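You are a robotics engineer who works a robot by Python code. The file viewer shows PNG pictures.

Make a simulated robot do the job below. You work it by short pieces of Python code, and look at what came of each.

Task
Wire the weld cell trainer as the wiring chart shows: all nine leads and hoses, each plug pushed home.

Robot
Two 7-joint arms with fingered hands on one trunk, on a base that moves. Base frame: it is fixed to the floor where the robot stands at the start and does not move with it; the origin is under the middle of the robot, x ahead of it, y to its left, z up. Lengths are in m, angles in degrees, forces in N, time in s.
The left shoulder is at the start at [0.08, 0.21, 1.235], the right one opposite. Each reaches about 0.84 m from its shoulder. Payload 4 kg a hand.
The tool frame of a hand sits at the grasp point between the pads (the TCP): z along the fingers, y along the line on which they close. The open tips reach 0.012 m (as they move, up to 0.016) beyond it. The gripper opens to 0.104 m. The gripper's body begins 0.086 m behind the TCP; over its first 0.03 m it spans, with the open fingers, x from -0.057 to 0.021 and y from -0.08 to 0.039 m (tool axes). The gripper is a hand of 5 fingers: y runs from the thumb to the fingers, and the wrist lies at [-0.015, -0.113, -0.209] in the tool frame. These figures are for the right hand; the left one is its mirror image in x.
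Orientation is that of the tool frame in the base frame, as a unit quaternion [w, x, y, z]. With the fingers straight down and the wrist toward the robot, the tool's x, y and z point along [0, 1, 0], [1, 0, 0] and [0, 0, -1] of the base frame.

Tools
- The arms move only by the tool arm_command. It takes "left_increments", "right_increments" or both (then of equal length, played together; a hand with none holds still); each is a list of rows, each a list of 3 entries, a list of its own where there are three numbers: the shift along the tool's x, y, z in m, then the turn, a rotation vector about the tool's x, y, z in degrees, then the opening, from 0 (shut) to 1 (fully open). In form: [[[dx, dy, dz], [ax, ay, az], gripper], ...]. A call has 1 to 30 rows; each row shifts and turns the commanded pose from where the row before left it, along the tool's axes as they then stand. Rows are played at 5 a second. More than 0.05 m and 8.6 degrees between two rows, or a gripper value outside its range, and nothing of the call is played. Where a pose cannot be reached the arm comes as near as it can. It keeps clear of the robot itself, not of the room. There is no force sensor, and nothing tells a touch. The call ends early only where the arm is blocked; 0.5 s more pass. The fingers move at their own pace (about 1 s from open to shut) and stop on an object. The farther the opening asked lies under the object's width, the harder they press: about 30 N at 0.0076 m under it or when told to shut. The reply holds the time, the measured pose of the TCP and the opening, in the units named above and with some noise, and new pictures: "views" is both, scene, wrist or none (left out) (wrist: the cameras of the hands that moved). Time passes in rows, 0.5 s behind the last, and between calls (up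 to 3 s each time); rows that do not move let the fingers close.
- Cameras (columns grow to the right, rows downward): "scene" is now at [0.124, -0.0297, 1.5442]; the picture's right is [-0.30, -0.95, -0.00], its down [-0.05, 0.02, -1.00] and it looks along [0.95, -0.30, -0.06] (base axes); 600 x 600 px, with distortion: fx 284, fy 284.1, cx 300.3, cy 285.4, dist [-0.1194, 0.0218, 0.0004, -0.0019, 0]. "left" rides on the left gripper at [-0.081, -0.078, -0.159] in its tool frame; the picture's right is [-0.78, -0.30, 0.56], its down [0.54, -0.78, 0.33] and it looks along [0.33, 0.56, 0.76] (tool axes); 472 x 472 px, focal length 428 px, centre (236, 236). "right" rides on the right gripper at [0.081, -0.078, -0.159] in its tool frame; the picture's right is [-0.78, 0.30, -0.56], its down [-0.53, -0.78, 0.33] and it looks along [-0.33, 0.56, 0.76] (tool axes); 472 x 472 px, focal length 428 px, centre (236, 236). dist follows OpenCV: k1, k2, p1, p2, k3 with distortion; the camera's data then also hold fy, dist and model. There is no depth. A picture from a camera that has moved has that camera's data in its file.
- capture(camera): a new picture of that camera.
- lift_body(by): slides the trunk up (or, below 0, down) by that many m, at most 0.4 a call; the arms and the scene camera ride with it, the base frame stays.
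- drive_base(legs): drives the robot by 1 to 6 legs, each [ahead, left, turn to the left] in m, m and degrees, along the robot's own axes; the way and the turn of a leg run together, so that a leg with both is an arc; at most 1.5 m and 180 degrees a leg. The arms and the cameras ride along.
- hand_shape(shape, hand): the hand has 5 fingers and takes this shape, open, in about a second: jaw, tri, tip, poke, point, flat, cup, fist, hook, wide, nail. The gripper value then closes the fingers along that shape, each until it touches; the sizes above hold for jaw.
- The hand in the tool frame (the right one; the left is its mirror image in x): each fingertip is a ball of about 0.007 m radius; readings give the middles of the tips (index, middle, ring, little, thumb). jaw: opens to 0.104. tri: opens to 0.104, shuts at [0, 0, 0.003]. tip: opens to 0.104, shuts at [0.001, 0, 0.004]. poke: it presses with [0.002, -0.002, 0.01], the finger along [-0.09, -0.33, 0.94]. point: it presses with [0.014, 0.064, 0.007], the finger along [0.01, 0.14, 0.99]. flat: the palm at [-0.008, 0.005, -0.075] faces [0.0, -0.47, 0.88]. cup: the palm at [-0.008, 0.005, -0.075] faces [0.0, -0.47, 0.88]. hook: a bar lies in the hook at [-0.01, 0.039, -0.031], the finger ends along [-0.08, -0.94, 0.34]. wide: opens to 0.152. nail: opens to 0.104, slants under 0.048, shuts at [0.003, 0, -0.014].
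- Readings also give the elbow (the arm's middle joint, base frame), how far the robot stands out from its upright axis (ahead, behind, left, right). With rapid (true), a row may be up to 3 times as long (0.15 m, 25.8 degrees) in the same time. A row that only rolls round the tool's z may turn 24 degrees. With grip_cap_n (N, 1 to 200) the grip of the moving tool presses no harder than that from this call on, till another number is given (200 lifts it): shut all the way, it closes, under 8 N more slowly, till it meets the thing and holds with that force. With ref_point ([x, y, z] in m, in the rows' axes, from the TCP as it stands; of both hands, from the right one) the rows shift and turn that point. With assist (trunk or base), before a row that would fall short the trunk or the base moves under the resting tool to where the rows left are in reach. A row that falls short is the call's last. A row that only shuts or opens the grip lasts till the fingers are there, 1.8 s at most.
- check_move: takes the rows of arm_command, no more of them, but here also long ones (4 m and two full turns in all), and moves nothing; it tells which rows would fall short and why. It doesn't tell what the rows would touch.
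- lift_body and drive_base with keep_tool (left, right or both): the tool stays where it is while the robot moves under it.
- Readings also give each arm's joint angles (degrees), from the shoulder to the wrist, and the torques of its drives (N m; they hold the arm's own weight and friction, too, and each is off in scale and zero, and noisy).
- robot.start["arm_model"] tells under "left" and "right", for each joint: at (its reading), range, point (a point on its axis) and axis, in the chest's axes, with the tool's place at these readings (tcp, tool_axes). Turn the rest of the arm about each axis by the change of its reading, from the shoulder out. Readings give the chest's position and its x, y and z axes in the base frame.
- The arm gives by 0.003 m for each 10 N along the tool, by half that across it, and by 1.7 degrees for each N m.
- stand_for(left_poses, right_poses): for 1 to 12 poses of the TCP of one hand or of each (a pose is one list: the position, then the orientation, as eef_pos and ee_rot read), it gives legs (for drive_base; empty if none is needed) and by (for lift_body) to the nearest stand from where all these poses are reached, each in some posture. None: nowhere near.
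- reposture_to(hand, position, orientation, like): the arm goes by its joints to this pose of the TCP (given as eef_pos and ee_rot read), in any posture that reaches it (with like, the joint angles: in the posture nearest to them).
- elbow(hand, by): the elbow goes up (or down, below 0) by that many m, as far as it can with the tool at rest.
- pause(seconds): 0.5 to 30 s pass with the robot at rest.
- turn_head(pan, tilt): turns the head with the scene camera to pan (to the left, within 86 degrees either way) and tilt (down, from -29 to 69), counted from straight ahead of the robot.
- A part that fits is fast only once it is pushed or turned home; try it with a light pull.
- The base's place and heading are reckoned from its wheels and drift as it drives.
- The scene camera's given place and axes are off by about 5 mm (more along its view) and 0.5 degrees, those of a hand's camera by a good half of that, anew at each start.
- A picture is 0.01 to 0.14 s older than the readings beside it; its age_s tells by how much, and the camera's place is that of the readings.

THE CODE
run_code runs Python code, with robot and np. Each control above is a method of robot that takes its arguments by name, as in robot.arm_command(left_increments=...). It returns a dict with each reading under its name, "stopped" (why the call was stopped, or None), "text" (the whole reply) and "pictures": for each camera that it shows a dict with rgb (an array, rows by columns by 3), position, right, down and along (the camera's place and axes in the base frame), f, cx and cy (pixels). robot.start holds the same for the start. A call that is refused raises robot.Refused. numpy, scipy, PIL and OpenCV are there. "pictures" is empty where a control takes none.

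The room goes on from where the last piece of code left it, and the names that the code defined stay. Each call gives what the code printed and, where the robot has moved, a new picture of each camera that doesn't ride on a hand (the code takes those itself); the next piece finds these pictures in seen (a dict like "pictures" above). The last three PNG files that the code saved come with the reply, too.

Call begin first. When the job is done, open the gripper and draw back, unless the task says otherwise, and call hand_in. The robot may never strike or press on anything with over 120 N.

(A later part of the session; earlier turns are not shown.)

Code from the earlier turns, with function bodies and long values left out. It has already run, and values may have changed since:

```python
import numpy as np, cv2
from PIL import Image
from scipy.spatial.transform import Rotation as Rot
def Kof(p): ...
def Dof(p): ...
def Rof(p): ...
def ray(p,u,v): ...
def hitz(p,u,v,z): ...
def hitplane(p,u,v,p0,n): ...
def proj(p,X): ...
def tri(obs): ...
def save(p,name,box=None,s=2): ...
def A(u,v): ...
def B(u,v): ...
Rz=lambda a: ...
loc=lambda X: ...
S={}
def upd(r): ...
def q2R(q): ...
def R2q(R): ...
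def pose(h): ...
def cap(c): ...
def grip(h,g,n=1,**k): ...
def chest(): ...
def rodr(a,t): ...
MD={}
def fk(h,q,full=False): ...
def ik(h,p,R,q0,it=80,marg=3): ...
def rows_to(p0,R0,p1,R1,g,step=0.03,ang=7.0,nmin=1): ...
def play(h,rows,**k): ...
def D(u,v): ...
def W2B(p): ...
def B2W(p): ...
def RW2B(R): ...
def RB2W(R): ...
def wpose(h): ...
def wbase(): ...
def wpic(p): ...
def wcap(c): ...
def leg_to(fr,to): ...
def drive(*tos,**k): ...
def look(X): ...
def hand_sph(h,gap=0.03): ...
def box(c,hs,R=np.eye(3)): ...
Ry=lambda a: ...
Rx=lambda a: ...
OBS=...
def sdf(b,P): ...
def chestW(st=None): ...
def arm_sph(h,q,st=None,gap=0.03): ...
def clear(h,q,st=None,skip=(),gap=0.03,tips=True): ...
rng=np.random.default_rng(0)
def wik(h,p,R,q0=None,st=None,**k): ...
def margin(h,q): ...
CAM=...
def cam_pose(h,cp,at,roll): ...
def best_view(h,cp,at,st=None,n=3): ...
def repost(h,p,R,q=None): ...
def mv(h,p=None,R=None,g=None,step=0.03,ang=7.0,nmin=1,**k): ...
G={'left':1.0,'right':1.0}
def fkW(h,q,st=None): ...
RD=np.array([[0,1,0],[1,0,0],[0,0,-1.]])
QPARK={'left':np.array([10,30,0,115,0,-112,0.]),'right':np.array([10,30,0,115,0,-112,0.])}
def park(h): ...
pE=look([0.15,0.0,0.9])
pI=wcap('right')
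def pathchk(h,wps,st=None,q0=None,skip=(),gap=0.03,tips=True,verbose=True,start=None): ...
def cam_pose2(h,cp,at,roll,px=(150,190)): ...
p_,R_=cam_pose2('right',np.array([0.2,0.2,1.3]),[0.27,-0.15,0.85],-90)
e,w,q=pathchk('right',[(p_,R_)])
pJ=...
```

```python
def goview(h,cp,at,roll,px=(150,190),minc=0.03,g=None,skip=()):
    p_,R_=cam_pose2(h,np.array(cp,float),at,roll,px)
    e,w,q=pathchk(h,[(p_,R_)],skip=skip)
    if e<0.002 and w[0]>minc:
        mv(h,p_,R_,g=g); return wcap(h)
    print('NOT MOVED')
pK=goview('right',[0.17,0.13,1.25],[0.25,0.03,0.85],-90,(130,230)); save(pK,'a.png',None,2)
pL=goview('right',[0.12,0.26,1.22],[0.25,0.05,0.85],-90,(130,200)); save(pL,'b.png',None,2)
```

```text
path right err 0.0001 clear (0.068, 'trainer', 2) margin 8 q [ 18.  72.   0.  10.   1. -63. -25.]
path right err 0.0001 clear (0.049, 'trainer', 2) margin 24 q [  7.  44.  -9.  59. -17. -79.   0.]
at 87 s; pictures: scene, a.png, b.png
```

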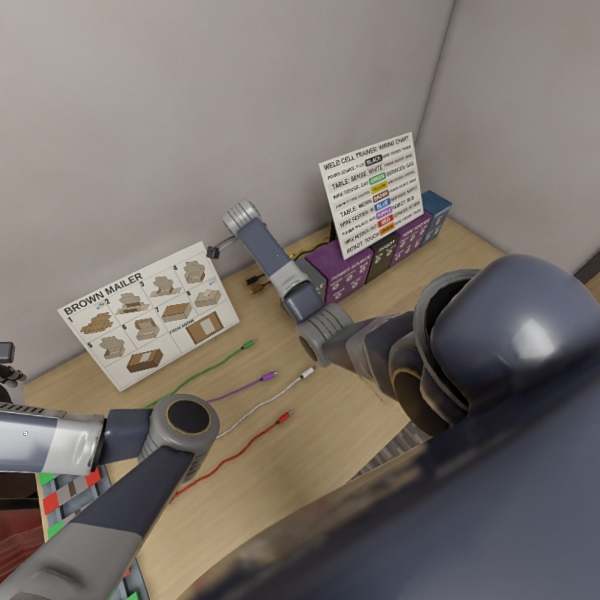

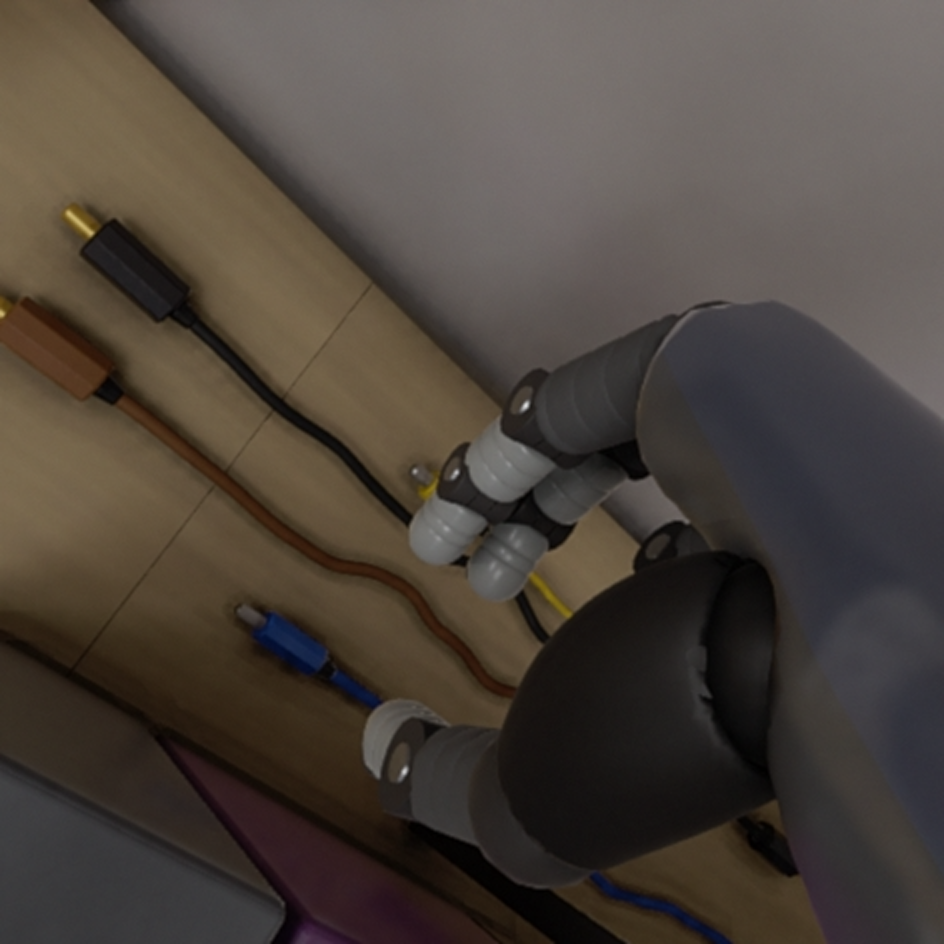

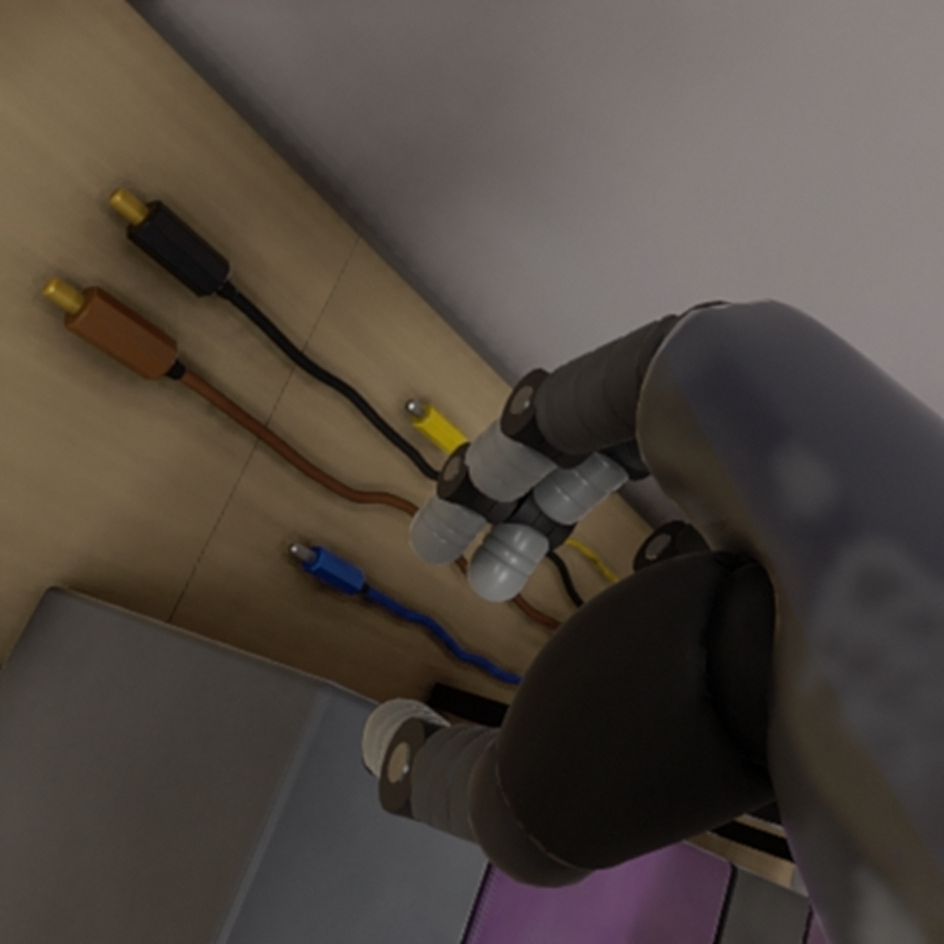

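```python
def T2(*o):
    X,e=tri([(p,(u+.5)/2-.5,(v+.5)/2-.5) for p,u,v in o]); return X,np.abs(e).max()
print('black tip',T2((pI,280,310),(pK,70,210),(pL,116,196)))
print('black pinbase',T2((pI,298,319),(pK,96,235),(pL,145,219)))
print('black boot',T2((pI,358,350),(pK,192,323),(pL,233,295)))
print('brown tip',T2((pI,256,366),(pL,49,286)))
print('brown boot',T2((pI,342,402),(pK,119,399),(pL,185,375)))
print('blue tip',T2((pJ,59,467),(pK,240,609),(pL,294,549)))
print('blue boot',T2((pJ,162,479),(pK,334,675),(pL,368,592)))
print('yel tip',T2((pJ,147,281),(pK,414,469),(pL,410,405)))
print('seam',T2((pI,433,307),(pK,371,285),(pL,358,238)))
print('trainer back bottom',T2((pI,293,538),(pL,52,588)))
print('trainer back top',T2((pI,428,463),(pL,325,690)))
print('trainer back top2',T2((pI,578,535),(pJ,245,670),(pK,285,905)))
print('post',T2((pJ,275,548),(pL,432,695)))
H2=lambda p,u,v,z:hitz(p,(u+.5)/2-.5,(v+.5)/2-.5,z)
print('yel boot',H2(pJ,238,307,.858),'blue far',H2(pJ,597,529,.858),'brown far',H2(pJ,445,447,.858),'black far',H2(pK,770,845,.858))
print('wall',H2(pJ,0,100,.85),H2(pJ,590,345,.85),H2(pL,130,0,.85))
print('sign',H2(pI,78,413,.85),'trainer fl',H2(pI,245,711,.85),H2(pI,377,697,1.04))
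print('box',H2(pI,250,757,.85),H2(pI,130,930,.85))
print('black w',np.linalg.norm(H2(pK,118,219,.86)-H2(pK,82,256,.86)),'blue w',np.linalg.norm(H2(pK,274,613,.86)-H2(pK,254,640,.86)),'pin',np.linalg.norm(H2(pK,85,208,.86)-H2(pK,68,225,.86)))
print('len',np.linalg.norm(H2(pK,118,219,.86)-H2(pK,190,288,.86)))
```

```text
black tip (array([0.2809, 0.1604, 0.8566]), np.float64(0.6))
black pinbase (array([0.2793, 0.1468, 0.8599]), np.float64(0.6))
black boot (array([0.2777, 0.0964, 0.8612]), np.float64(1.1))
brown tip (array([0.2306, 0.1631, 0.8576]), np.float64(0.2))
brown boot (array([0.2314, 0.0977, 0.8626]), np.float64(0.5))
blue tip (array([ 0.192 , -0.0039,  0.8515]), np.float64(2.4))
blue boot (array([ 0.1926, -0.0631,  0.8514]), np.float64(2.6))
yel tip (array([ 0.3001, -0.0346,  0.8516]), np.float64(2.1))
seam (array([0.3608, 0.0412, 0.8437]), np.float64(0.9))
trainer back bottom (array([0.1247, 0.1007, 0.8576]), np.float64(0.8))
trainer back top (array([0.1245, 0.0994, 1.0376]), np.float64(0.1))
trainer back top2 (array([ 0.1277, -0.0042,  1.0287]), np.float64(2.5))
post (array([ 0.1586, -0.1471,  0.8509]), np.float64(1.5))
yel boot [ 0.3017 -0.0866  0.858 ] blue far [ 0.2019 -0.5201  0.858 ] brown far [ 0.2474 -0.2851  0.858 ] black far [ 0.2683 -0.4112  0.858 ]
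wall [0.3636 0.054  0.85  ] [ 0.3741 -0.4763  0.85  ] [0.3596 0.1956 0.85  ]
sign [0.1511 0.2523 0.85  ] trainer fl [0.0109 0.0948 0.85  ] [0.0069 0.0967 1.04  ]
box [-0.0142  0.0831  0.85  ] [-0.1153  0.1196  0.85  ]
black w 0.022430483414728933 blue w 0.015034634174022128 pin 0.010298401323488712
len 0.03951048592341404
at 87 s; pictures: none, as the robot has not moved
```

```python
import time
OBS['trainer']=box([0.066,-0.295,0.944],[0.06,0.395,0.094]); OBS['wall']=box([0.465,0,1],[0.1,3,2])
mv('right',[-0.05,0.15,1.22],RD)
pM=goview('right',[-0.15,0.33,1.15],[-0.06,0.04,0.9],-60,(140,200)); save(pM,'a.png',None,2)
pN=goview('right',[-0.27,0.2,1.2],[-0.05,0.04,0.9],-30,(140,200))
if pN: save(pN,'b.png',None,2)
```

```text
path right err 0.0001 clear (0.121, 'blk', 0) margin 8 q [  0. -22. -22. 113. -60. -85.  64.]
path right err 0.0002 clear (0.124, 'blk', 0) margin 8 q [-14. -58.  23. 125. -14. -30.  56.]
at 94 s; pictures: scene, a.png, b.png
```

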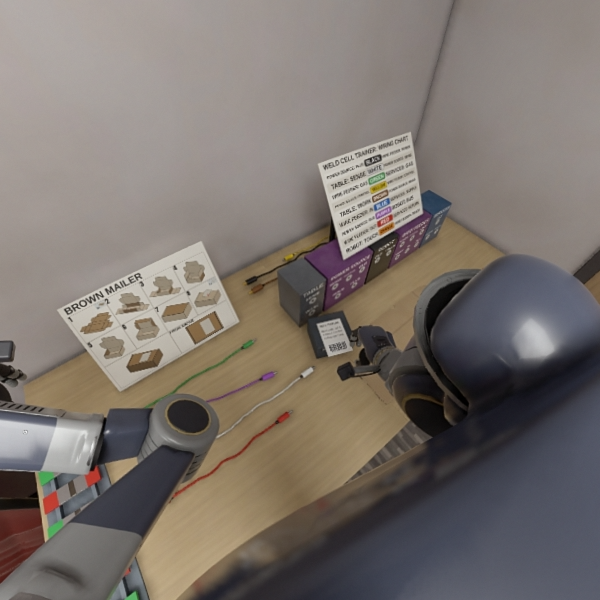

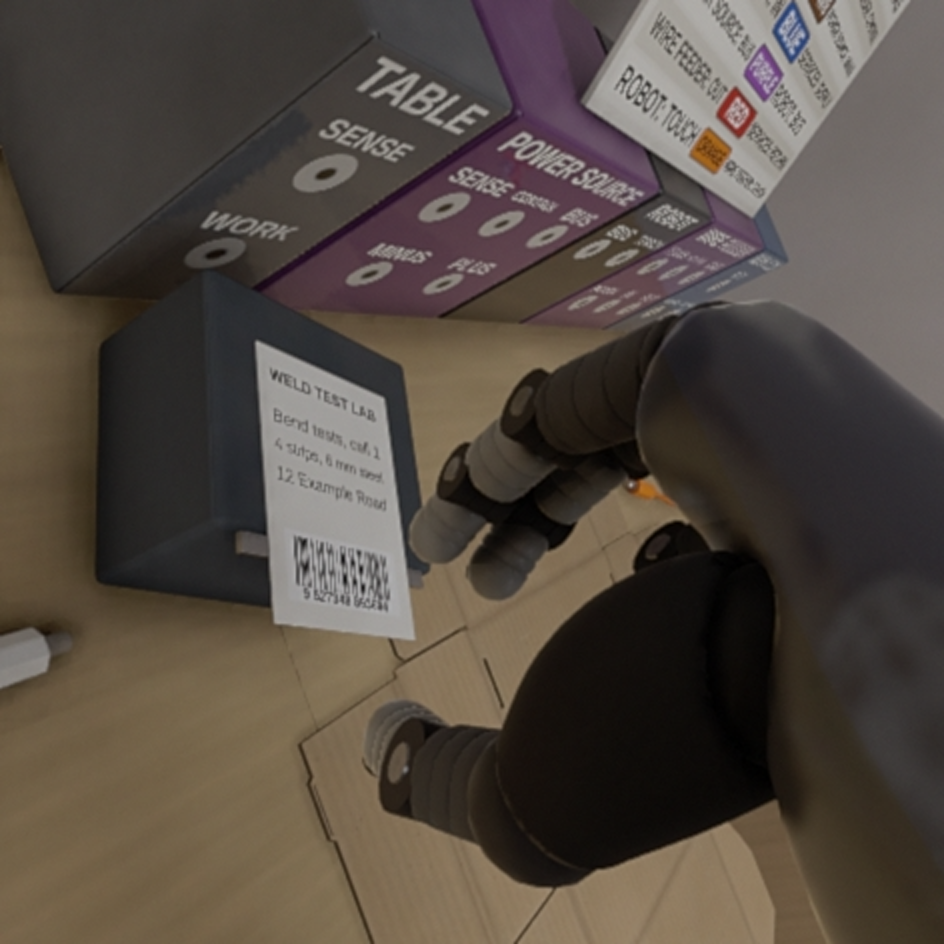

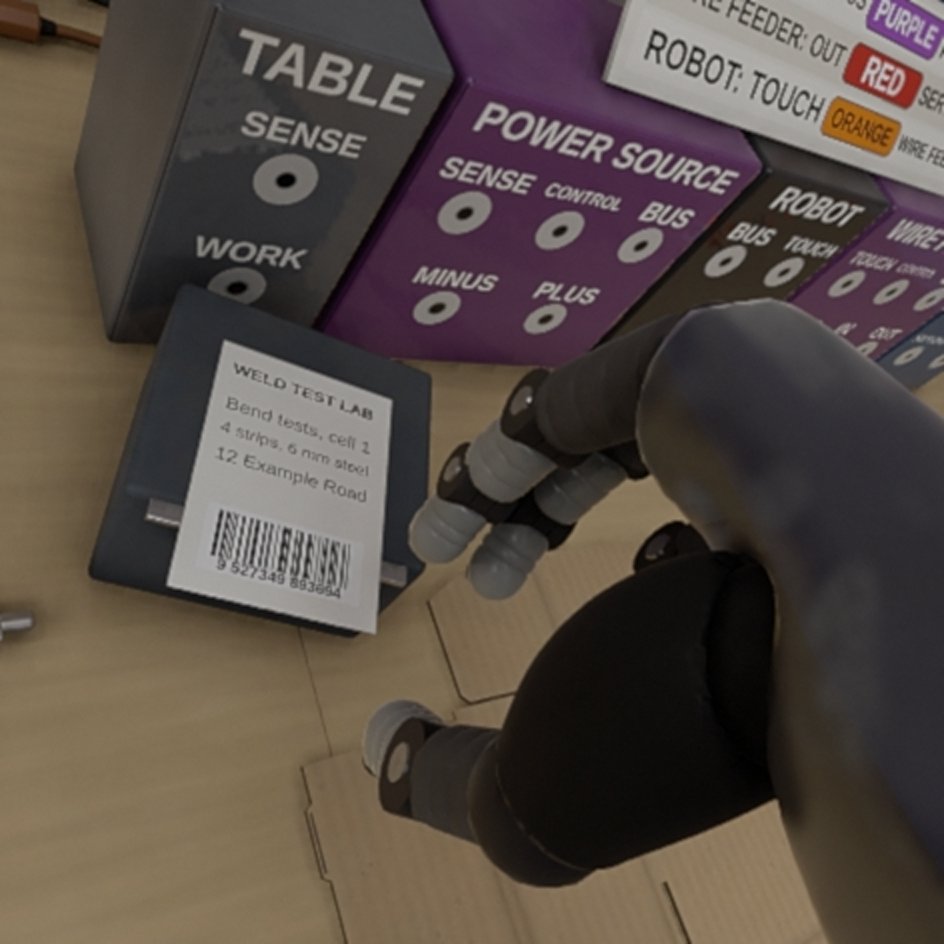

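```python
print(S['right_joint angles'],B2W(S['right_elbow']))
for n,a,b in [('T sense',(325,173),(286,180)),('T work',(216,254),(237,288)),('PS sense',(445,208),(465,213)),('PS ctrl',(502,223),(560,230)),('PS bus',(547,237),(641,246)),('minus',(370,274),(437,308)),('plus',(441,284),(545,319)),('R bus',(594,250),(725,262)),
 ('box top far l',(205,275),(185,287)),('box top far r',(402,367),(431,374)),('box top near l',(216,522),(128,492)),('box bot near l',(97,581),(89,575)),('label fl',(255,341),(224,341)),('label nl',(275,623),(168,586)),('label nr',(414,639),(375,633)),('bar',(236,543),(147,510)),('trainer bl',(55,290),(109,339)),('trainer tl',(375,33),(218,5)),('chart',(584,102),(604,80))]:
    print(n,T2((pM,*a),(pN,*b)))
print(H2(pM,100,345,.85),H2(pN,355,637,.85))
```

```text
[-14.4, -58.0, 23.1, 125.5, -12.1, -30.6, 54.9] [-0.6525  0.1619  1.312 ]
T sense (array([0.0172, 0.0464, 0.9675]), np.float64(0.3))
T work (array([0.0163, 0.0474, 0.8991]), np.float64(0.1))
PS sense (array([ 0.0181, -0.0482,  0.9673]), np.float64(0.4))
PS ctrl (array([ 0.0199, -0.112 ,  0.9669]), np.float64(0.3))
PS bus (array([ 0.0209, -0.1761,  0.9657]), np.float64(0.3))
minus (array([ 0.0186, -0.07  ,  0.8982]), np.float64(0.1))
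plus (array([ 0.022 , -0.1538,  0.8949]), np.float64(0.5))
R bus (array([ 0.02  , -0.2508,  0.9673]), np.float64(0.1))
box top far l (array([-0.0082,  0.0825,  0.9214]), np.float64(0.7))
box top far r (array([-0.0485, -0.0292,  0.9222]), np.float64(0.5))
box top near l (array([-0.1069,  0.1191,  0.9197]), np.float64(1.0))
box bot near l (array([-0.107 ,  0.1212,  0.8507]), np.float64(0.3))
label fl (array([-0.0382,  0.0719,  0.9243]), np.float64(0.1))
label nl (array([-0.1469,  0.1126,  0.9239]), np.float64(0.7))
label nr (array([-0.1737,  0.0397,  0.9225]), np.float64(0.5))
bar (array([-0.1156,  0.1143,  0.9208]), np.float64(0.4))
trainer bl (array([0.0177, 0.0973, 0.8524]), np.float64(0.1))
trainer tl (array([0.0176, 0.0951, 1.0345]), np.float64(0.5))
chart (array([ 0.0487, -0.1015,  1.0377]), np.float64(0.1))
[-0.0061  0.0824  0.85  ] [-0.1502  0.0097  0.85  ]
at 94 s; pictures: none, as the robot has not moved
```

```python
def Rzy(z,y):
    z=np.array(z,float); z/=np.linalg.norm(z); y=np.array(y,float); y-=z*(y@z); y/=np.linalg.norm(y); return np.array([np.cross(y,z),y,z]).T
OBS['trainer']=box([0.072,-0.295,0.944],[0.057,0.395,0.094]); OBS['chart']=box([0.118,-0.31,1.167],[0.005,0.212,0.15],Ry(np.radians(28)))
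OBS['blk']=box([-0.078,0.0455,0.886],[0.053,0.06,0.036],Rz(np.radians(-20)))
OBS['sign']=box([0.25,0.47,0.97],[0.10,0.22,0.12])
BOX0=np.array([-0.078,0.0455]); Rb=Rzy([0,0,-1],[0.342,0.94,0])
pb=np.array([-0.078,0.0455,0.89])
e,w,q=pathchk('right',[(np.array([-0.1,0.05,1.1]),Rb),(pb+[0,0,0.1],Rb)])
pathchk('right',[(pb,Rb),(pb+[0,0,0.04],Rb),(np.array([-0.29,0.17,0.93]),Rb)],q0=q,skip=('blk',),gap=0.15)
```

```text
path right err 0.0001 clear (0.035, 'trainer', 12) margin 1 q [-96. -55.  83.  66.  99. -70. -95.]
path right err 0.0001 clear (0.029, 'table', 1) margin 1 q [-46. -53.  38.  98.  81. -53. -97.]
at 94 s; pictures: none, as the robot has not moved
```

```python
def qcost(h,q):
    m=MD[h]['rng']; mg=np.minimum(q-m[:,0],m[:,1]-q)
    nom=np.array([15,40,0,80,0,-50,0.]); w=np.array([1/60,1/70,1/90,1/80,1/120,1/100,1/150])
    return float(((w*(q-nom))**2).sum()+(np.maximum(0,20-mg)**2).sum()/200)
def sols(h,p,R,st=None,n=25,skip=(),gap=0.03,show=4,tips=True,minc=0.01):
    out=[]; m=MD[h]['rng']
    for i in range(n):
        q0=np.array([15,40,0,80,0,-50,0.])+rng.normal(size=7)*[30,30,50,25,70,45,80]*(i>0)
        q,e=wik(h,p,R,q0,st,it=50)
        if e<1e-3:
            c=clear(h,q,st,skip,gap,tips); out.append((qcost(h,q)+(100*(minc-c[0])+3 if c[0]<minc else 0),q,c))
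    out.sort(key=lambda t:t[0])
    for o in out[:show]: print(round(o[0],2),o[1].round(0),o[2])
    return out
for st in ([-0.62,0.36,0,1.4],[-0.62,0.36,0,1.3],[-0.7,0.36,0,1.3]):
    print(st); sols('right',pb,Rb,st,skip=('blk',),show=2); sols('right',[-0.29,0.17,0.9],Rb,st,skip=('blk',),show=2)
```

```text
[-0.62, 0.36, 0, 1.4]
1.11 [  23.   44.   10.   29.   30.  -81. -107.] (0.029, 'table', 1)
1.11 [  25.   44.    6.   29.   33.  -81. -106.] (0.029, 'table', 1)
1.15 [ 23.  -8.  -1.  95.  37. -89. -94.] (0.039, 'table', 1)
1.26 [ 34.  -8. -10.  95.  36. -90. -95.] (0.039, 'table', 1)
[-0.62, 0.36, 0, 1.3]
0.87 [ 25.  42.   3.  51.  35. -97. -94.] (0.029, 'table', 1)
0.87 [ 25.  42.   3.  51.  35. -97. -94.] (0.029, 'table', 1)
1.67 [  11.   -4.   11.  111.   39. -104.  -80.] (0.039, 'table', 1)
1.67 [   9.   -4.   13.  111.   39. -104.  -80.] (0.039, 'table', 1)
[-0.7, 0.36, 0, 1.3]
2.04 [  22.   64.    8.   12.   30.  -81. -101.] (0.029, 'table', 1)
2.06 [  23.   64.    0.   11.   37.  -80. -101.] (0.029, 'table', 1)
1.05 [  19.   10.   -2.   97.   38. -101.  -77.] (0.039, 'table', 1)
1.05 [  18.   10.   -2.   97.   38. -101.  -77.] (0.039, 'table', 1)
at 94 s; pictures: none, as the robot has not moved
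```

```python
p_,R_=wpose('right'); print(p_)
mv('right',p_+[0.05,0,0.15])
drive([-0.64,0.43,0],[-0.64,0.36,0])
park('right'); park('left')
o=sols('right',[-0.12,0.07,1.15],Rb)
```

```text
[-0.2189  0.0919  1.0444]
mv err right [-0.0086 -0.0003 -0.0224] 0.0
base [-0.6351  0.3586  0.    ]
Traceback (most recent call last):
  File "code25", line 4, in <module>
    park('right'); park('left')
    ~~~~^^^^^^^^^
  File "code16", line 9, in park
    p,R=fkW(h,QPARK[h]); repost(h,p,R,QPARK[h]); print(h,S[h+'_joint angles'],wpose(h)[0])
                         ~~~~~~^^^^^^^^^^^^^^^^
  File "code12", line 5, in repost
    return upd(robot.reposture_to(**k))
               ~~~~~~~~~~~~~~~~~~^^^^^
Refused: it found no way there; nothing moved
at 98 s; pictures: scene
```

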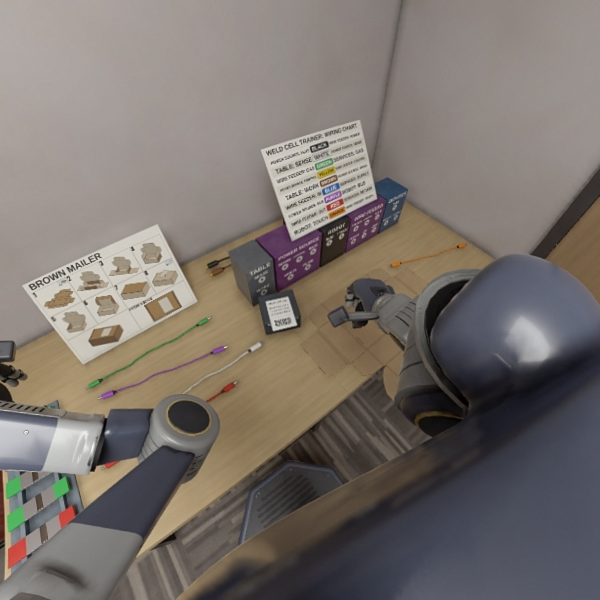

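```python
print(S['right_joint angles'],wpose('right'))
p_,R_=wpose('right')
pp,RP=fkW('right',QPARK['right'])
e,w,q=pathchk('right',[(p_+[0.15,0,0],R_),(pp,RP)])
mv('right',p_+[0.15,0,0],R_); mv('right',pp,RP); print(S['right_joint angles'])
```

```text
[-30.2, -50.6, 48.7, 144.3, 11.5, -62.8, 44.9] (array([-0.3427,  0.0114,  1.1689]), array([[ 0.5666,  0.7987,  0.2026],
       [ 0.8134, -0.5814,  0.0176],
       [ 0.1318,  0.1548, -0.9791]]))
path right err 0.0269 clear (0.22, 'trainer', 0) margin 1 q [-106.  -65.   99.  119.   47.  -84.   46.]
mv err right [-0.0002  0.0036  0.0024] 0.1
mv err right [-0.0043 -0.0219 -0.018 ] 8.8
[-106.7, -66.2, 94.7, 118.8, 39.8, -83.8, 57.5]
at 101 s; pictures: scene
```

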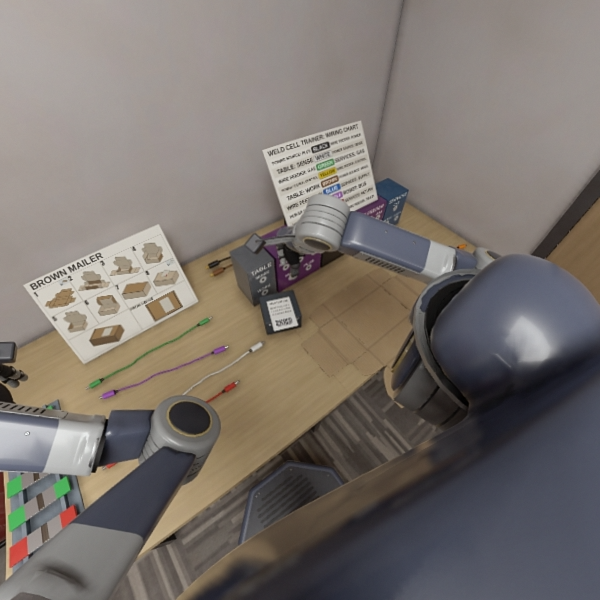

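```python
def jchk(h,q1,q0=None,st=None,skip=()):
    q0=np.array(S[h+'_joint angles'] if q0 is None else q0); w=min(clear(h,q0+(q1-q0)*t,st,skip) for t in np.linspace(0,1,25))
    P=np.array([fkW(h,q0+(q1-q0)*t,st)[0] for t in np.linspace(0,1,25)]); print('jpath',w,P.min(0),P.max(0)); return w
jchk('right',QPARK['right']); jchk('left',QPARK['left'])
for h_ in('right','left'):
    try: park(h_)
    except robot.Refused as ex: print(h_,ex)
```

```text
jpath (0.158, 'table', 1) [-0.3684  0.0386  1.0312] [-0.1746  0.2031  1.2271]
jpath (0.277, 'table', 28) [-0.1773  0.6179  1.2261] [-0.1461  0.6446  1.2765]
right it found no way there; nothing moved
left [-38.8, 51.4, 63.1, 115.6, -35.7, -101.1, -37.0] [-0.175   0.6161  1.2266]
at 102 s; pictures: scene
```

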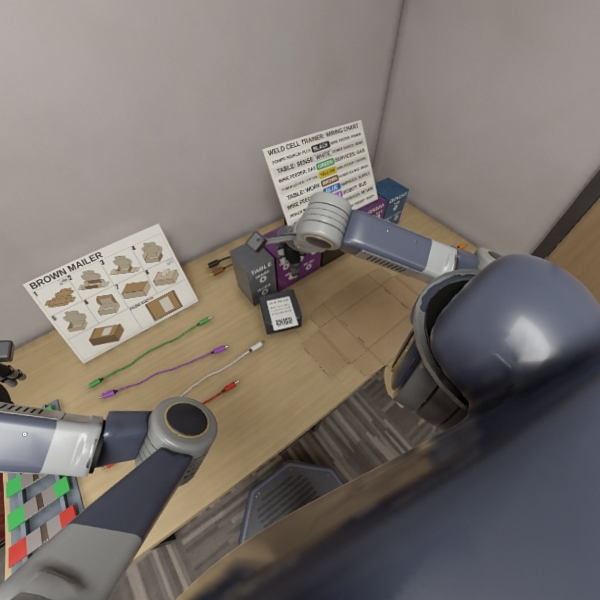

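```python
QPARK={'left':np.array([10,30,0,105,0,-92,0.]),'right':np.array([10,30,0,105,0,-92,0.])}
def jmove(h,q1,n=1):
    q0=np.array(S[h+'_joint angles'],float)
    for i in range(1,n+1):
        q=q0+(np.array(q1)-q0)*i/n; p,R=fkW(h,q)
        try: repost(h,p,R,q)
        except robot.Refused as ex: print('refused',ex); return False
        print(q.round(0),S[h+'_joint angles'])
    return True
print(jchk('right',QPARK['right']))
jmove('right',QPARK['right'],5)
jmove('left',QPARK['left'],2)
```

```text
jpath (0.136, 'table', 1) [-0.3434  0.0368  1.0092] [-0.0976  0.2024  1.2144]
(0.136, 'table', 1)
[-83. -47.  76. 116.  33. -85.  45.] [-81.9, -45.5, 76.2, 116.4, 31.6, -85.7, 43.8]
[-60. -28.  57. 113.  24. -87.  34.] [-56.8, -26.5, 55.8, 114.1, 23.2, -87.9, 32.4]
[-37.  -9.  38. 111.  16. -89.  23.] [-35.6, -8.5, 37.3, 111.1, 16.0, -89.4, 22.5]
[-13.  11.  19. 108.   8. -90.  11.] [-12.8, 10.7, 18.4, 108.0, 8.0, -90.5, 11.6]
[ 10.  30.   0. 105.   0. -92.   0.] [9.8, 30.3, 0.1, 105.1, -0.1, -92.6, 0.2]
[-14.  40.  31. 110. -17. -97. -18.] [-35.8, 58.8, 63.4, 110.4, -35.0, -86.0, -40.7]
[ 10.  30.   0. 105.   0. -92.   0.] [8.7, 30.1, 1.9, 105.5, -0.6, -92.5, -0.9]
at 115 s; pictures: scene
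```

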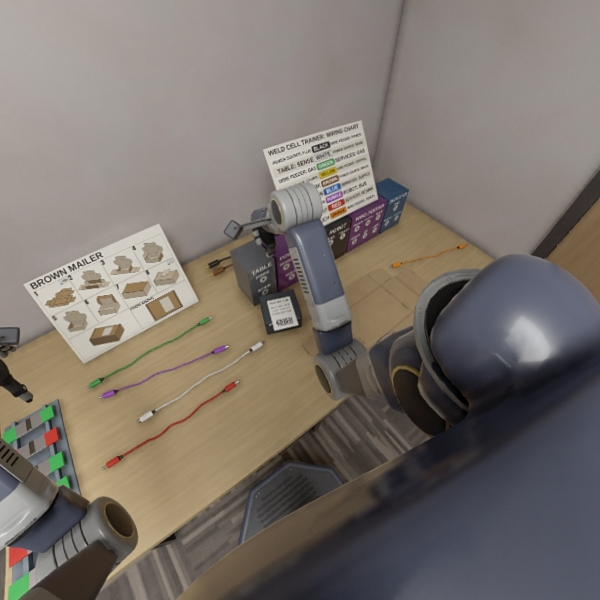

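```python
def smv(h,p,R=None,minc=0.01,skip=(),gap=0.03,tips=True,**k):
    R=wpose(h)[1] if R is None else R
    e,w,q=pathchk(h,[(np.array(p,float),R)],skip=skip,gap=gap,tips=tips,start=wpose(h))
    if e>0.002 or w[0]<minc: raise RuntimeError('path not ok')
    return mv(h,p,R,**k)
def trunk(z):
    d=z-S['chest position'][2]
    if abs(d)>0.005: upd(robot.lift_body(by=float(d)))
trunk(1.36)
smv('right',[-0.09,0.05,1.08],Rb)
upd(robot.hand_shape(shape='wide',hand='right')); G['right']=1.0
print(S['right_fingertips'],S['right_grip_width'])
def draw(p,pts,name,s=2,col=(0,255,0),box=None):
    im=p['rgb']; x0=y0=0
    if box: im=im[box[1]:box[3],box[0]:box[2]]; x0,y0=box[:2]
    im=cv2.resize(np.ascontiguousarray(im),None,fx=s,fy=s,interpolation=cv2.INTER_CUBIC)
    for X in pts:
        u,v=proj(p,X); cv2.drawMarker(im,(int(round((u-x0+.5)*s-.5)),int(round((v-y0+.5)*s-.5))),col,cv2.MARKER_CROSS,9,1)
    if name: Image.fromarray(im).save(name)
    return im
BOXC=[[-0.0082,0.0825,0.9214],[-0.0485,-0.0292,0.9222],[-0.1069,0.1191,0.92],[-0.1502,0.0097,0.85],[-0.107,0.1212,0.85],[-0.1469,0.1126,0.9239],[-0.1737,0.0397,0.9225],[0.0172,0.0464,0.9675],[0.0163,0.0474,0.8991],[0.0181,-0.0482,0.9673]]
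pO=wcap('right'); draw(pO,BOXC,'a.png')
```

```text
path right err 0.0 clear (0.089, 'trainer', 1) margin 5 q [  27.   51.   -3.   61.   42. -110.  -79.]
[[0.0065, 0.0804, -0.0137], [-0.0112, 0.0788, -0.01], [-0.0302, 0.0783, -0.0145], [-0.0469, 0.0704, -0.0304], [-0.0002, -0.0823, -0.0145]] 0.1494
at 120 s; pictures: scene, a.png
```

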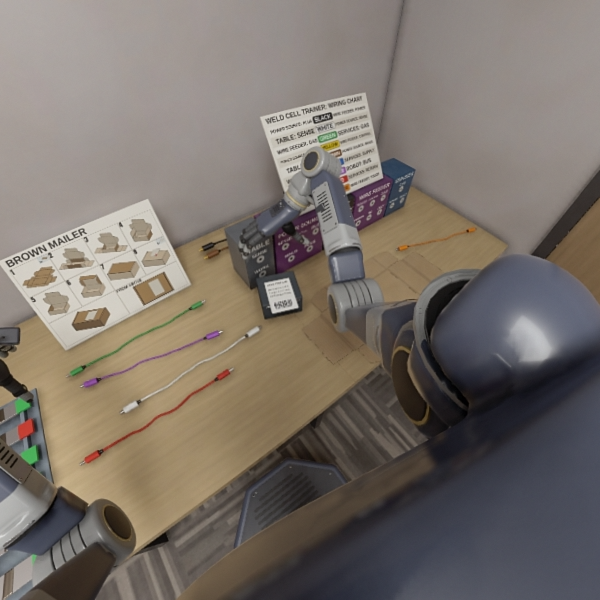

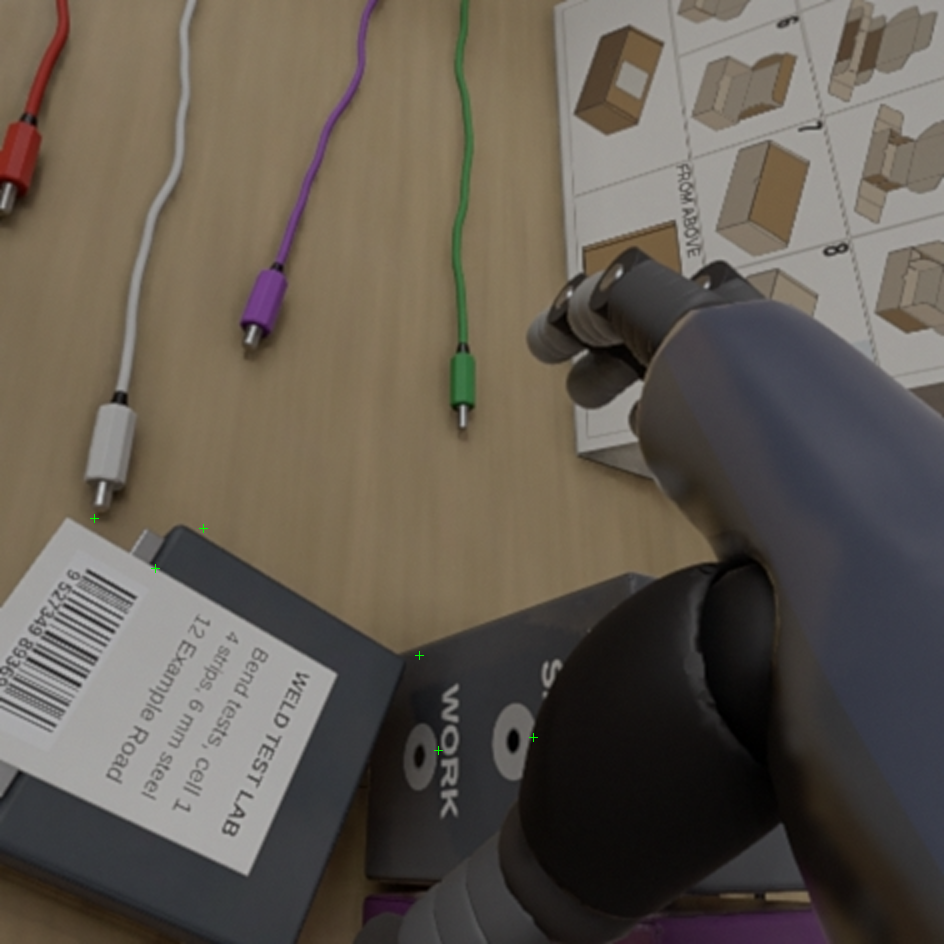

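```python
d1=H2(pO,68,518,0.9239)-BOXC[5]; d2=H2(pO,403,655,0.9214)-BOXC[0]; d3=H2(pO,420,757,0.8991)-BOXC[8]; print(d1,d2,d3)
d=(d1+d2)/2; pb=np.array([-0.078,0.0455,0.89])+d
smv('right',pb+[0,0,0.08],Rb,skip=('blk',))
pP=wcap('right'); save(pP,'a.png')
smv('right',pb,Rb,skip=('blk',),step=0.012)
print(wpose('right')[0],S['right_fingertips'])
pP=wcap('right'); save(pP,'b.png')
```

```text
[-0.0084 -0.002   0.    ] [-0.0078 -0.0009  0.    ] [-0.0089 -0.0036  0.    ]
path right err 0.0 clear (0.038, 'trainer', 12) margin 7 q [ 27.  45.  -4.  50.  40. -96. -91.]
path right err 0.0001 clear (0.029, 'table', 1) margin 21 q [  27.   45.   -4.   35.   40.  -84. -100.]
mv err right [ 0.0003 -0.0025  0.0046] 0.8
[-0.0858  0.0415  0.8946] [[0.0065, 0.083, -0.0154], [-0.0106, 0.0827, -0.0133], [-0.0264, 0.0842, -0.0168], [-0.0459, 0.0779, -0.0377], [-0.0001, -0.0842, -0.0163]]
at 124 s; pictures: scene, a.png, b.png
```

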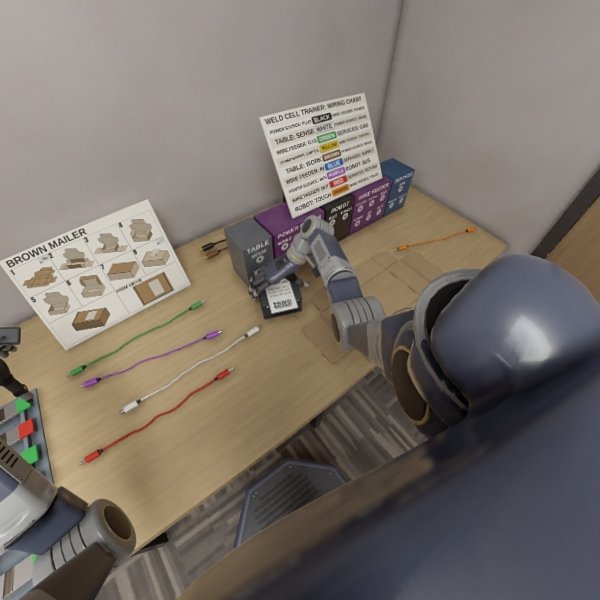

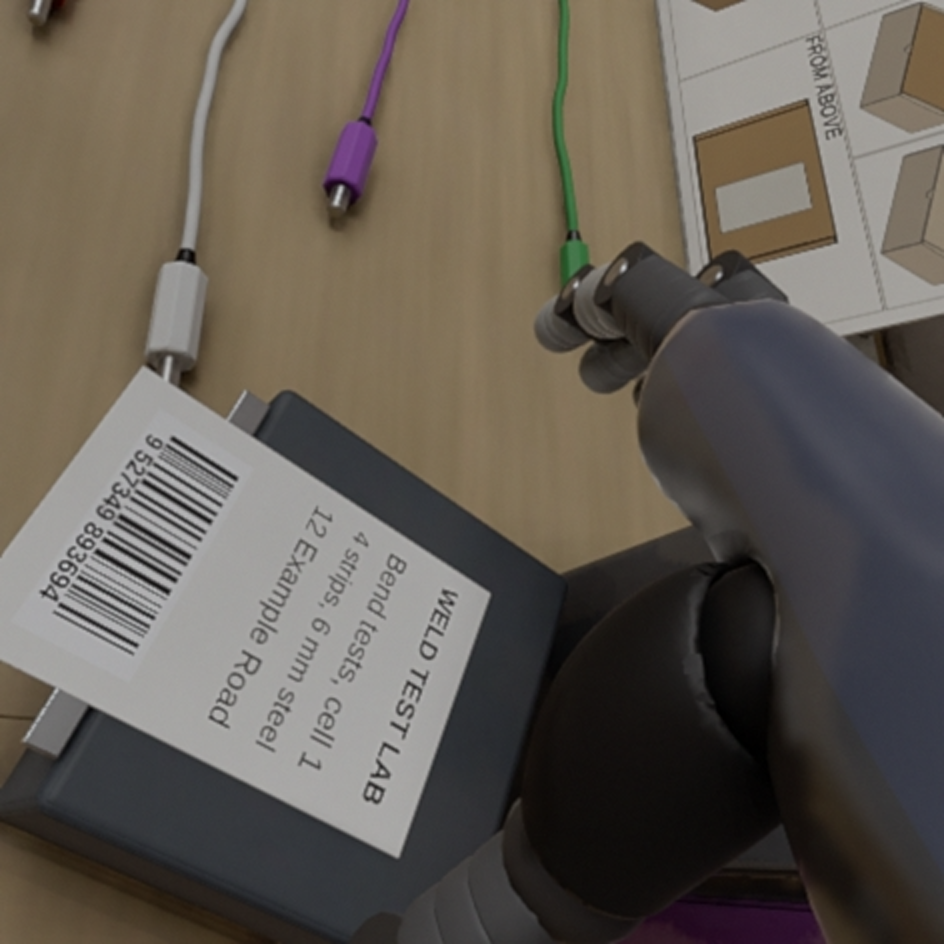

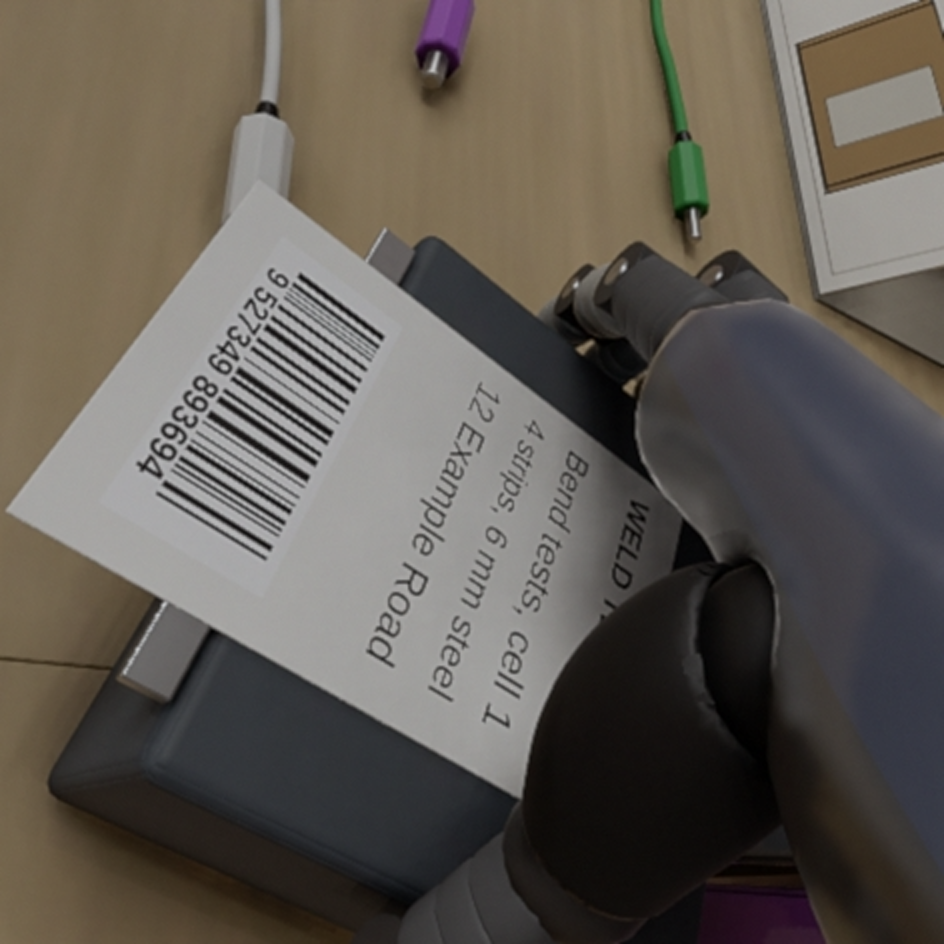

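```python
def rd(h,n=4):
    P=[];T=[]
    for i in range(n):
        cap_=upd(robot.pause(seconds=0.5)); P.append(wpose(h)[0]); T.append(S[h+'_joint torques'])
    print(np.mean(P,0),np.std(P,0),np.mean(T,0).round(2),S[h+'_joint angles'])
rd('right')
def inc(h,dW,n=1,**k):
    R=wpose(h)[1]; return play(h,[[(R.T@np.array(dW,float)/n).tolist(),[0,0,0],float(G[h])]]*n,**k)
inc('right',[0,0,0.005]); rd('right')
inc('right',[0,0,0.003]); rd('right')
```

```text
[-0.0855  0.0415  0.8945] [0.0002 0.     0.    ] [-3.44  7.31 -0.84  2.33  1.66  0.21 -0.16] [26.9, 44.0, -4.0, 37.6, 39.1, -85.1, -98.5]
[-0.087   0.0422  0.8947] [0.0001 0.     0.    ] [-2.83 10.55 -0.56  3.83  1.71 -0.05 -0.11] [27.0, 43.9, -3.8, 37.9, 39.4, -85.8, -98.6]
[-0.0873  0.0419  0.8977] [0.0001 0.0001 0.    ] [-2.36 12.24 -0.38  4.82  1.75 -0.15 -0.08] [27.1, 44.0, -3.7, 37.9, 39.6, -86.1, -98.6]
at 131 s; pictures: scene
```

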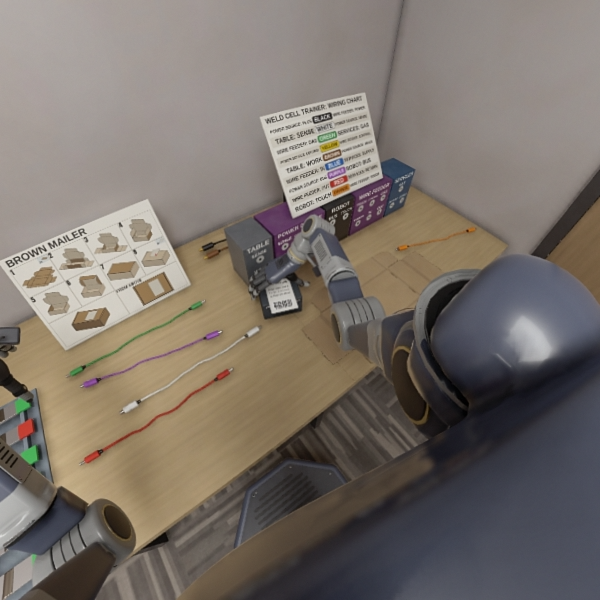

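```python
inc('right',[0,0,0.002]); rd('right',2)
G['right']=0.6; grip('right',0.6,grip_cap_n=20); rd('right',2); print(S['right_grip_width'],S['right_fingertips'])
pQ=wcap('right'); save(pQ,'a.png')
inc('right',[-0.0047,0.0017,0]); rd('right',2)
pQ=wcap('right'); save(pQ,'b.png')
```

```text
[-0.0869  0.0431  0.8981] [0. 0. 0.] [-2.1  12.95 -0.28  5.28  1.75 -0.3  -0.02] [27.1, 43.8, -3.7, 38.3, 39.7, -86.5, -98.5]
[-0.0856  0.0451  0.9021] [0.0001 0.     0.0001] [ 0.04 11.21 -0.47  4.49  0.29  0.23 -0.12] [26.9, 44.0, -3.7, 38.5, 39.7, -86.6, -98.1]
0.1391 [[0.0059, 0.0726, -0.0055], [-0.0107, 0.0674, -0.0015], [-0.0275, 0.0674, -0.0055], [-0.0421, 0.0668, -0.0251], [-0.0005, -0.0839, -0.0152]]
[-0.0877  0.0455  0.9005] [0. 0. 0.] [-0.17  9.36 -0.9   3.18  0.2  -1.29  0.03] [27.0, 43.0, -3.8, 40.4, 39.6, -87.1, -97.6]
at 137 s; pictures: scene, a.png, b.png
```

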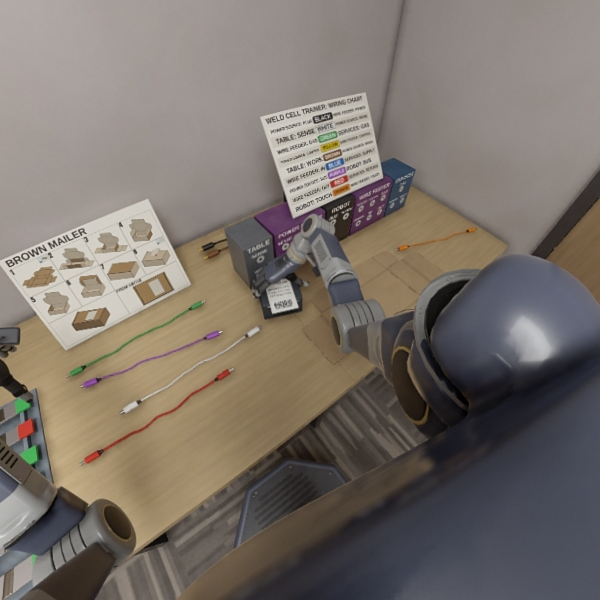

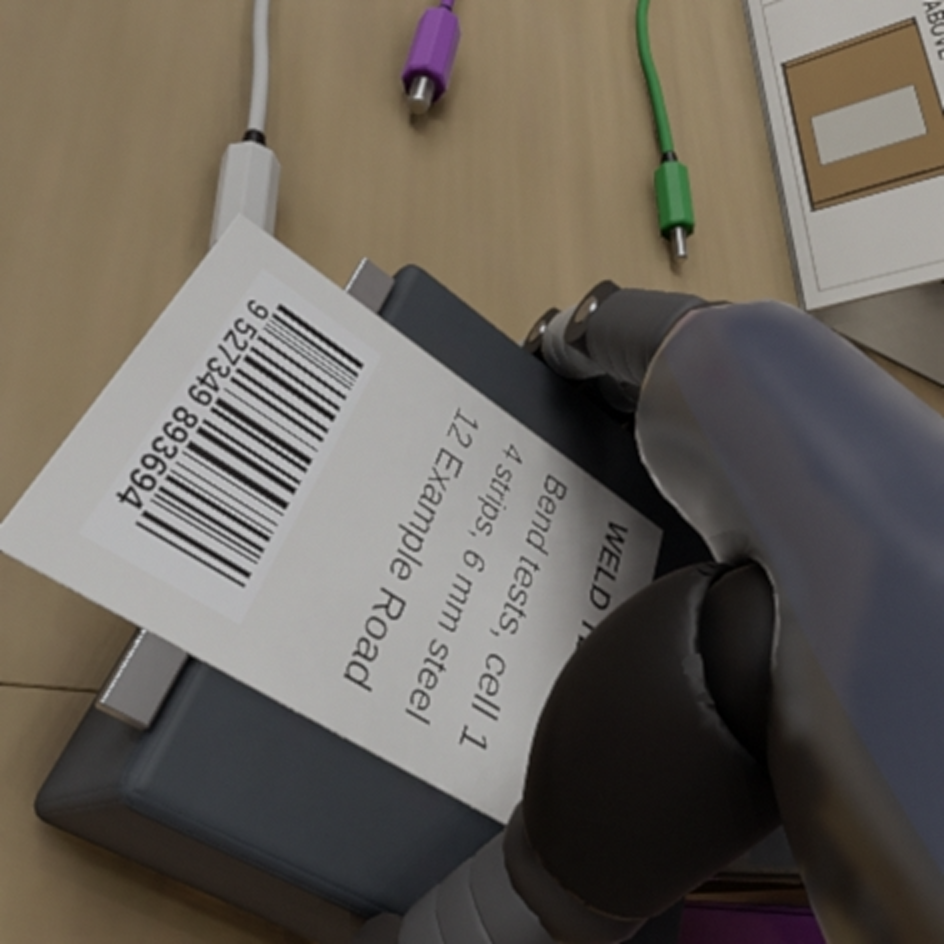

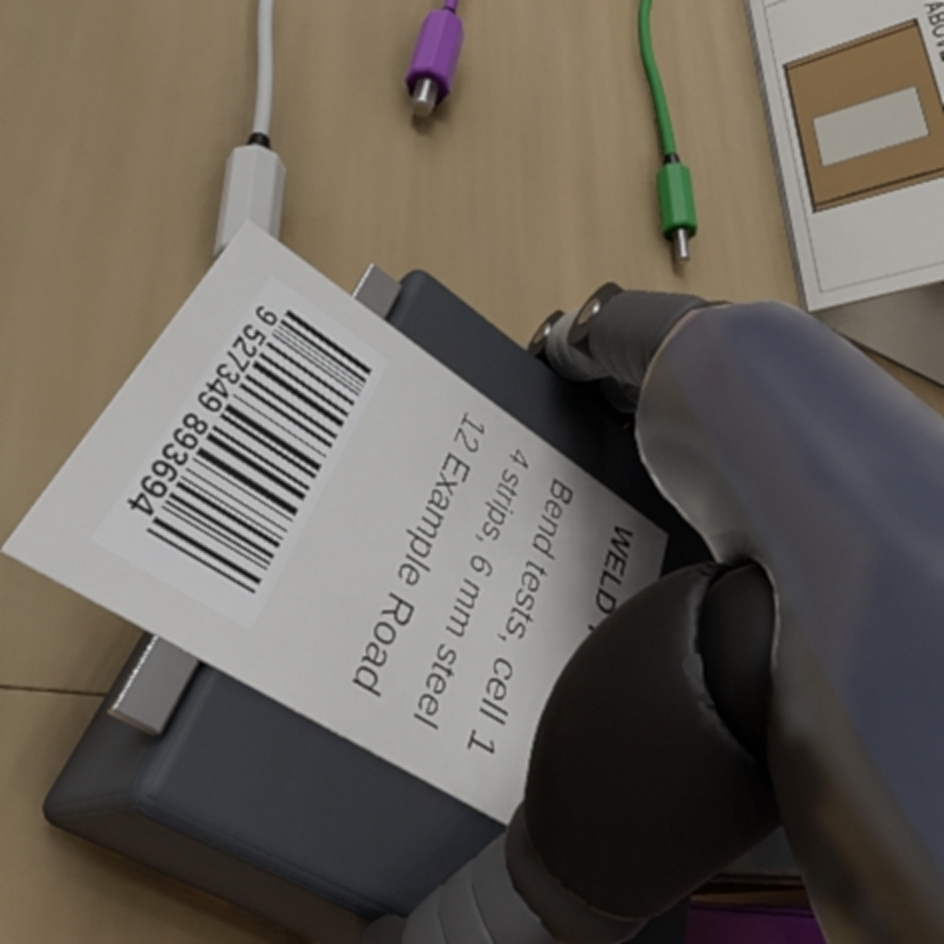

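```python
def corner(p,uv,win=4):
    g=cv2.cvtColor(p['rgb'],cv2.COLOR_RGB2GRAY); c=np.array([[uv]],np.float32)
    cv2.cornerSubPix(g,c,(win,win),(-1,-1),(3,40,0.01)); return c[0,0]
print(H2(pQ,251,220,.9239),H2(pP,261,180,.9239))
for i in range(2):
    inc('right',[-0.0047,0.0017,0]); rd('right',2)
    pQ=wcap('right'); save(pQ,f'{"ab"[i]}.png'); print(S['right_fingertips'])
```

```text
[-0.1535  0.1147  0.9239] [-0.1517  0.1144  0.9239]
[-0.0922  0.0483  0.9021] [0. 0. 0.] [ 0.09  8.98 -0.81  3.24  0.1  -1.25 -0.02] [27.1, 41.7, -3.8, 42.6, 39.5, -87.7, -96.9]
[[0.0045, 0.0732, -0.0064], [-0.0113, 0.0672, -0.0003], [-0.0277, 0.0686, -0.0048], [-0.0433, 0.0665, -0.0262], [-0.001, -0.0832, -0.014]]
[-0.0958  0.0493  0.9021] [0.0001 0.0001 0.    ] [ 0.23  8.57 -0.76  3.26  0.09 -1.2  -0.03] [27.2, 40.5, -3.8, 44.6, 39.4, -88.4, -96.5]
[[0.0045, 0.0732, -0.0064], [-0.0127, 0.0669, 0.0002], [-0.0277, 0.0686, -0.0048], [-0.0433, 0.0665, -0.0262], [-0.001, -0.0832, -0.014]]
at 140 s; pictures: scene, a.png, b.png
```

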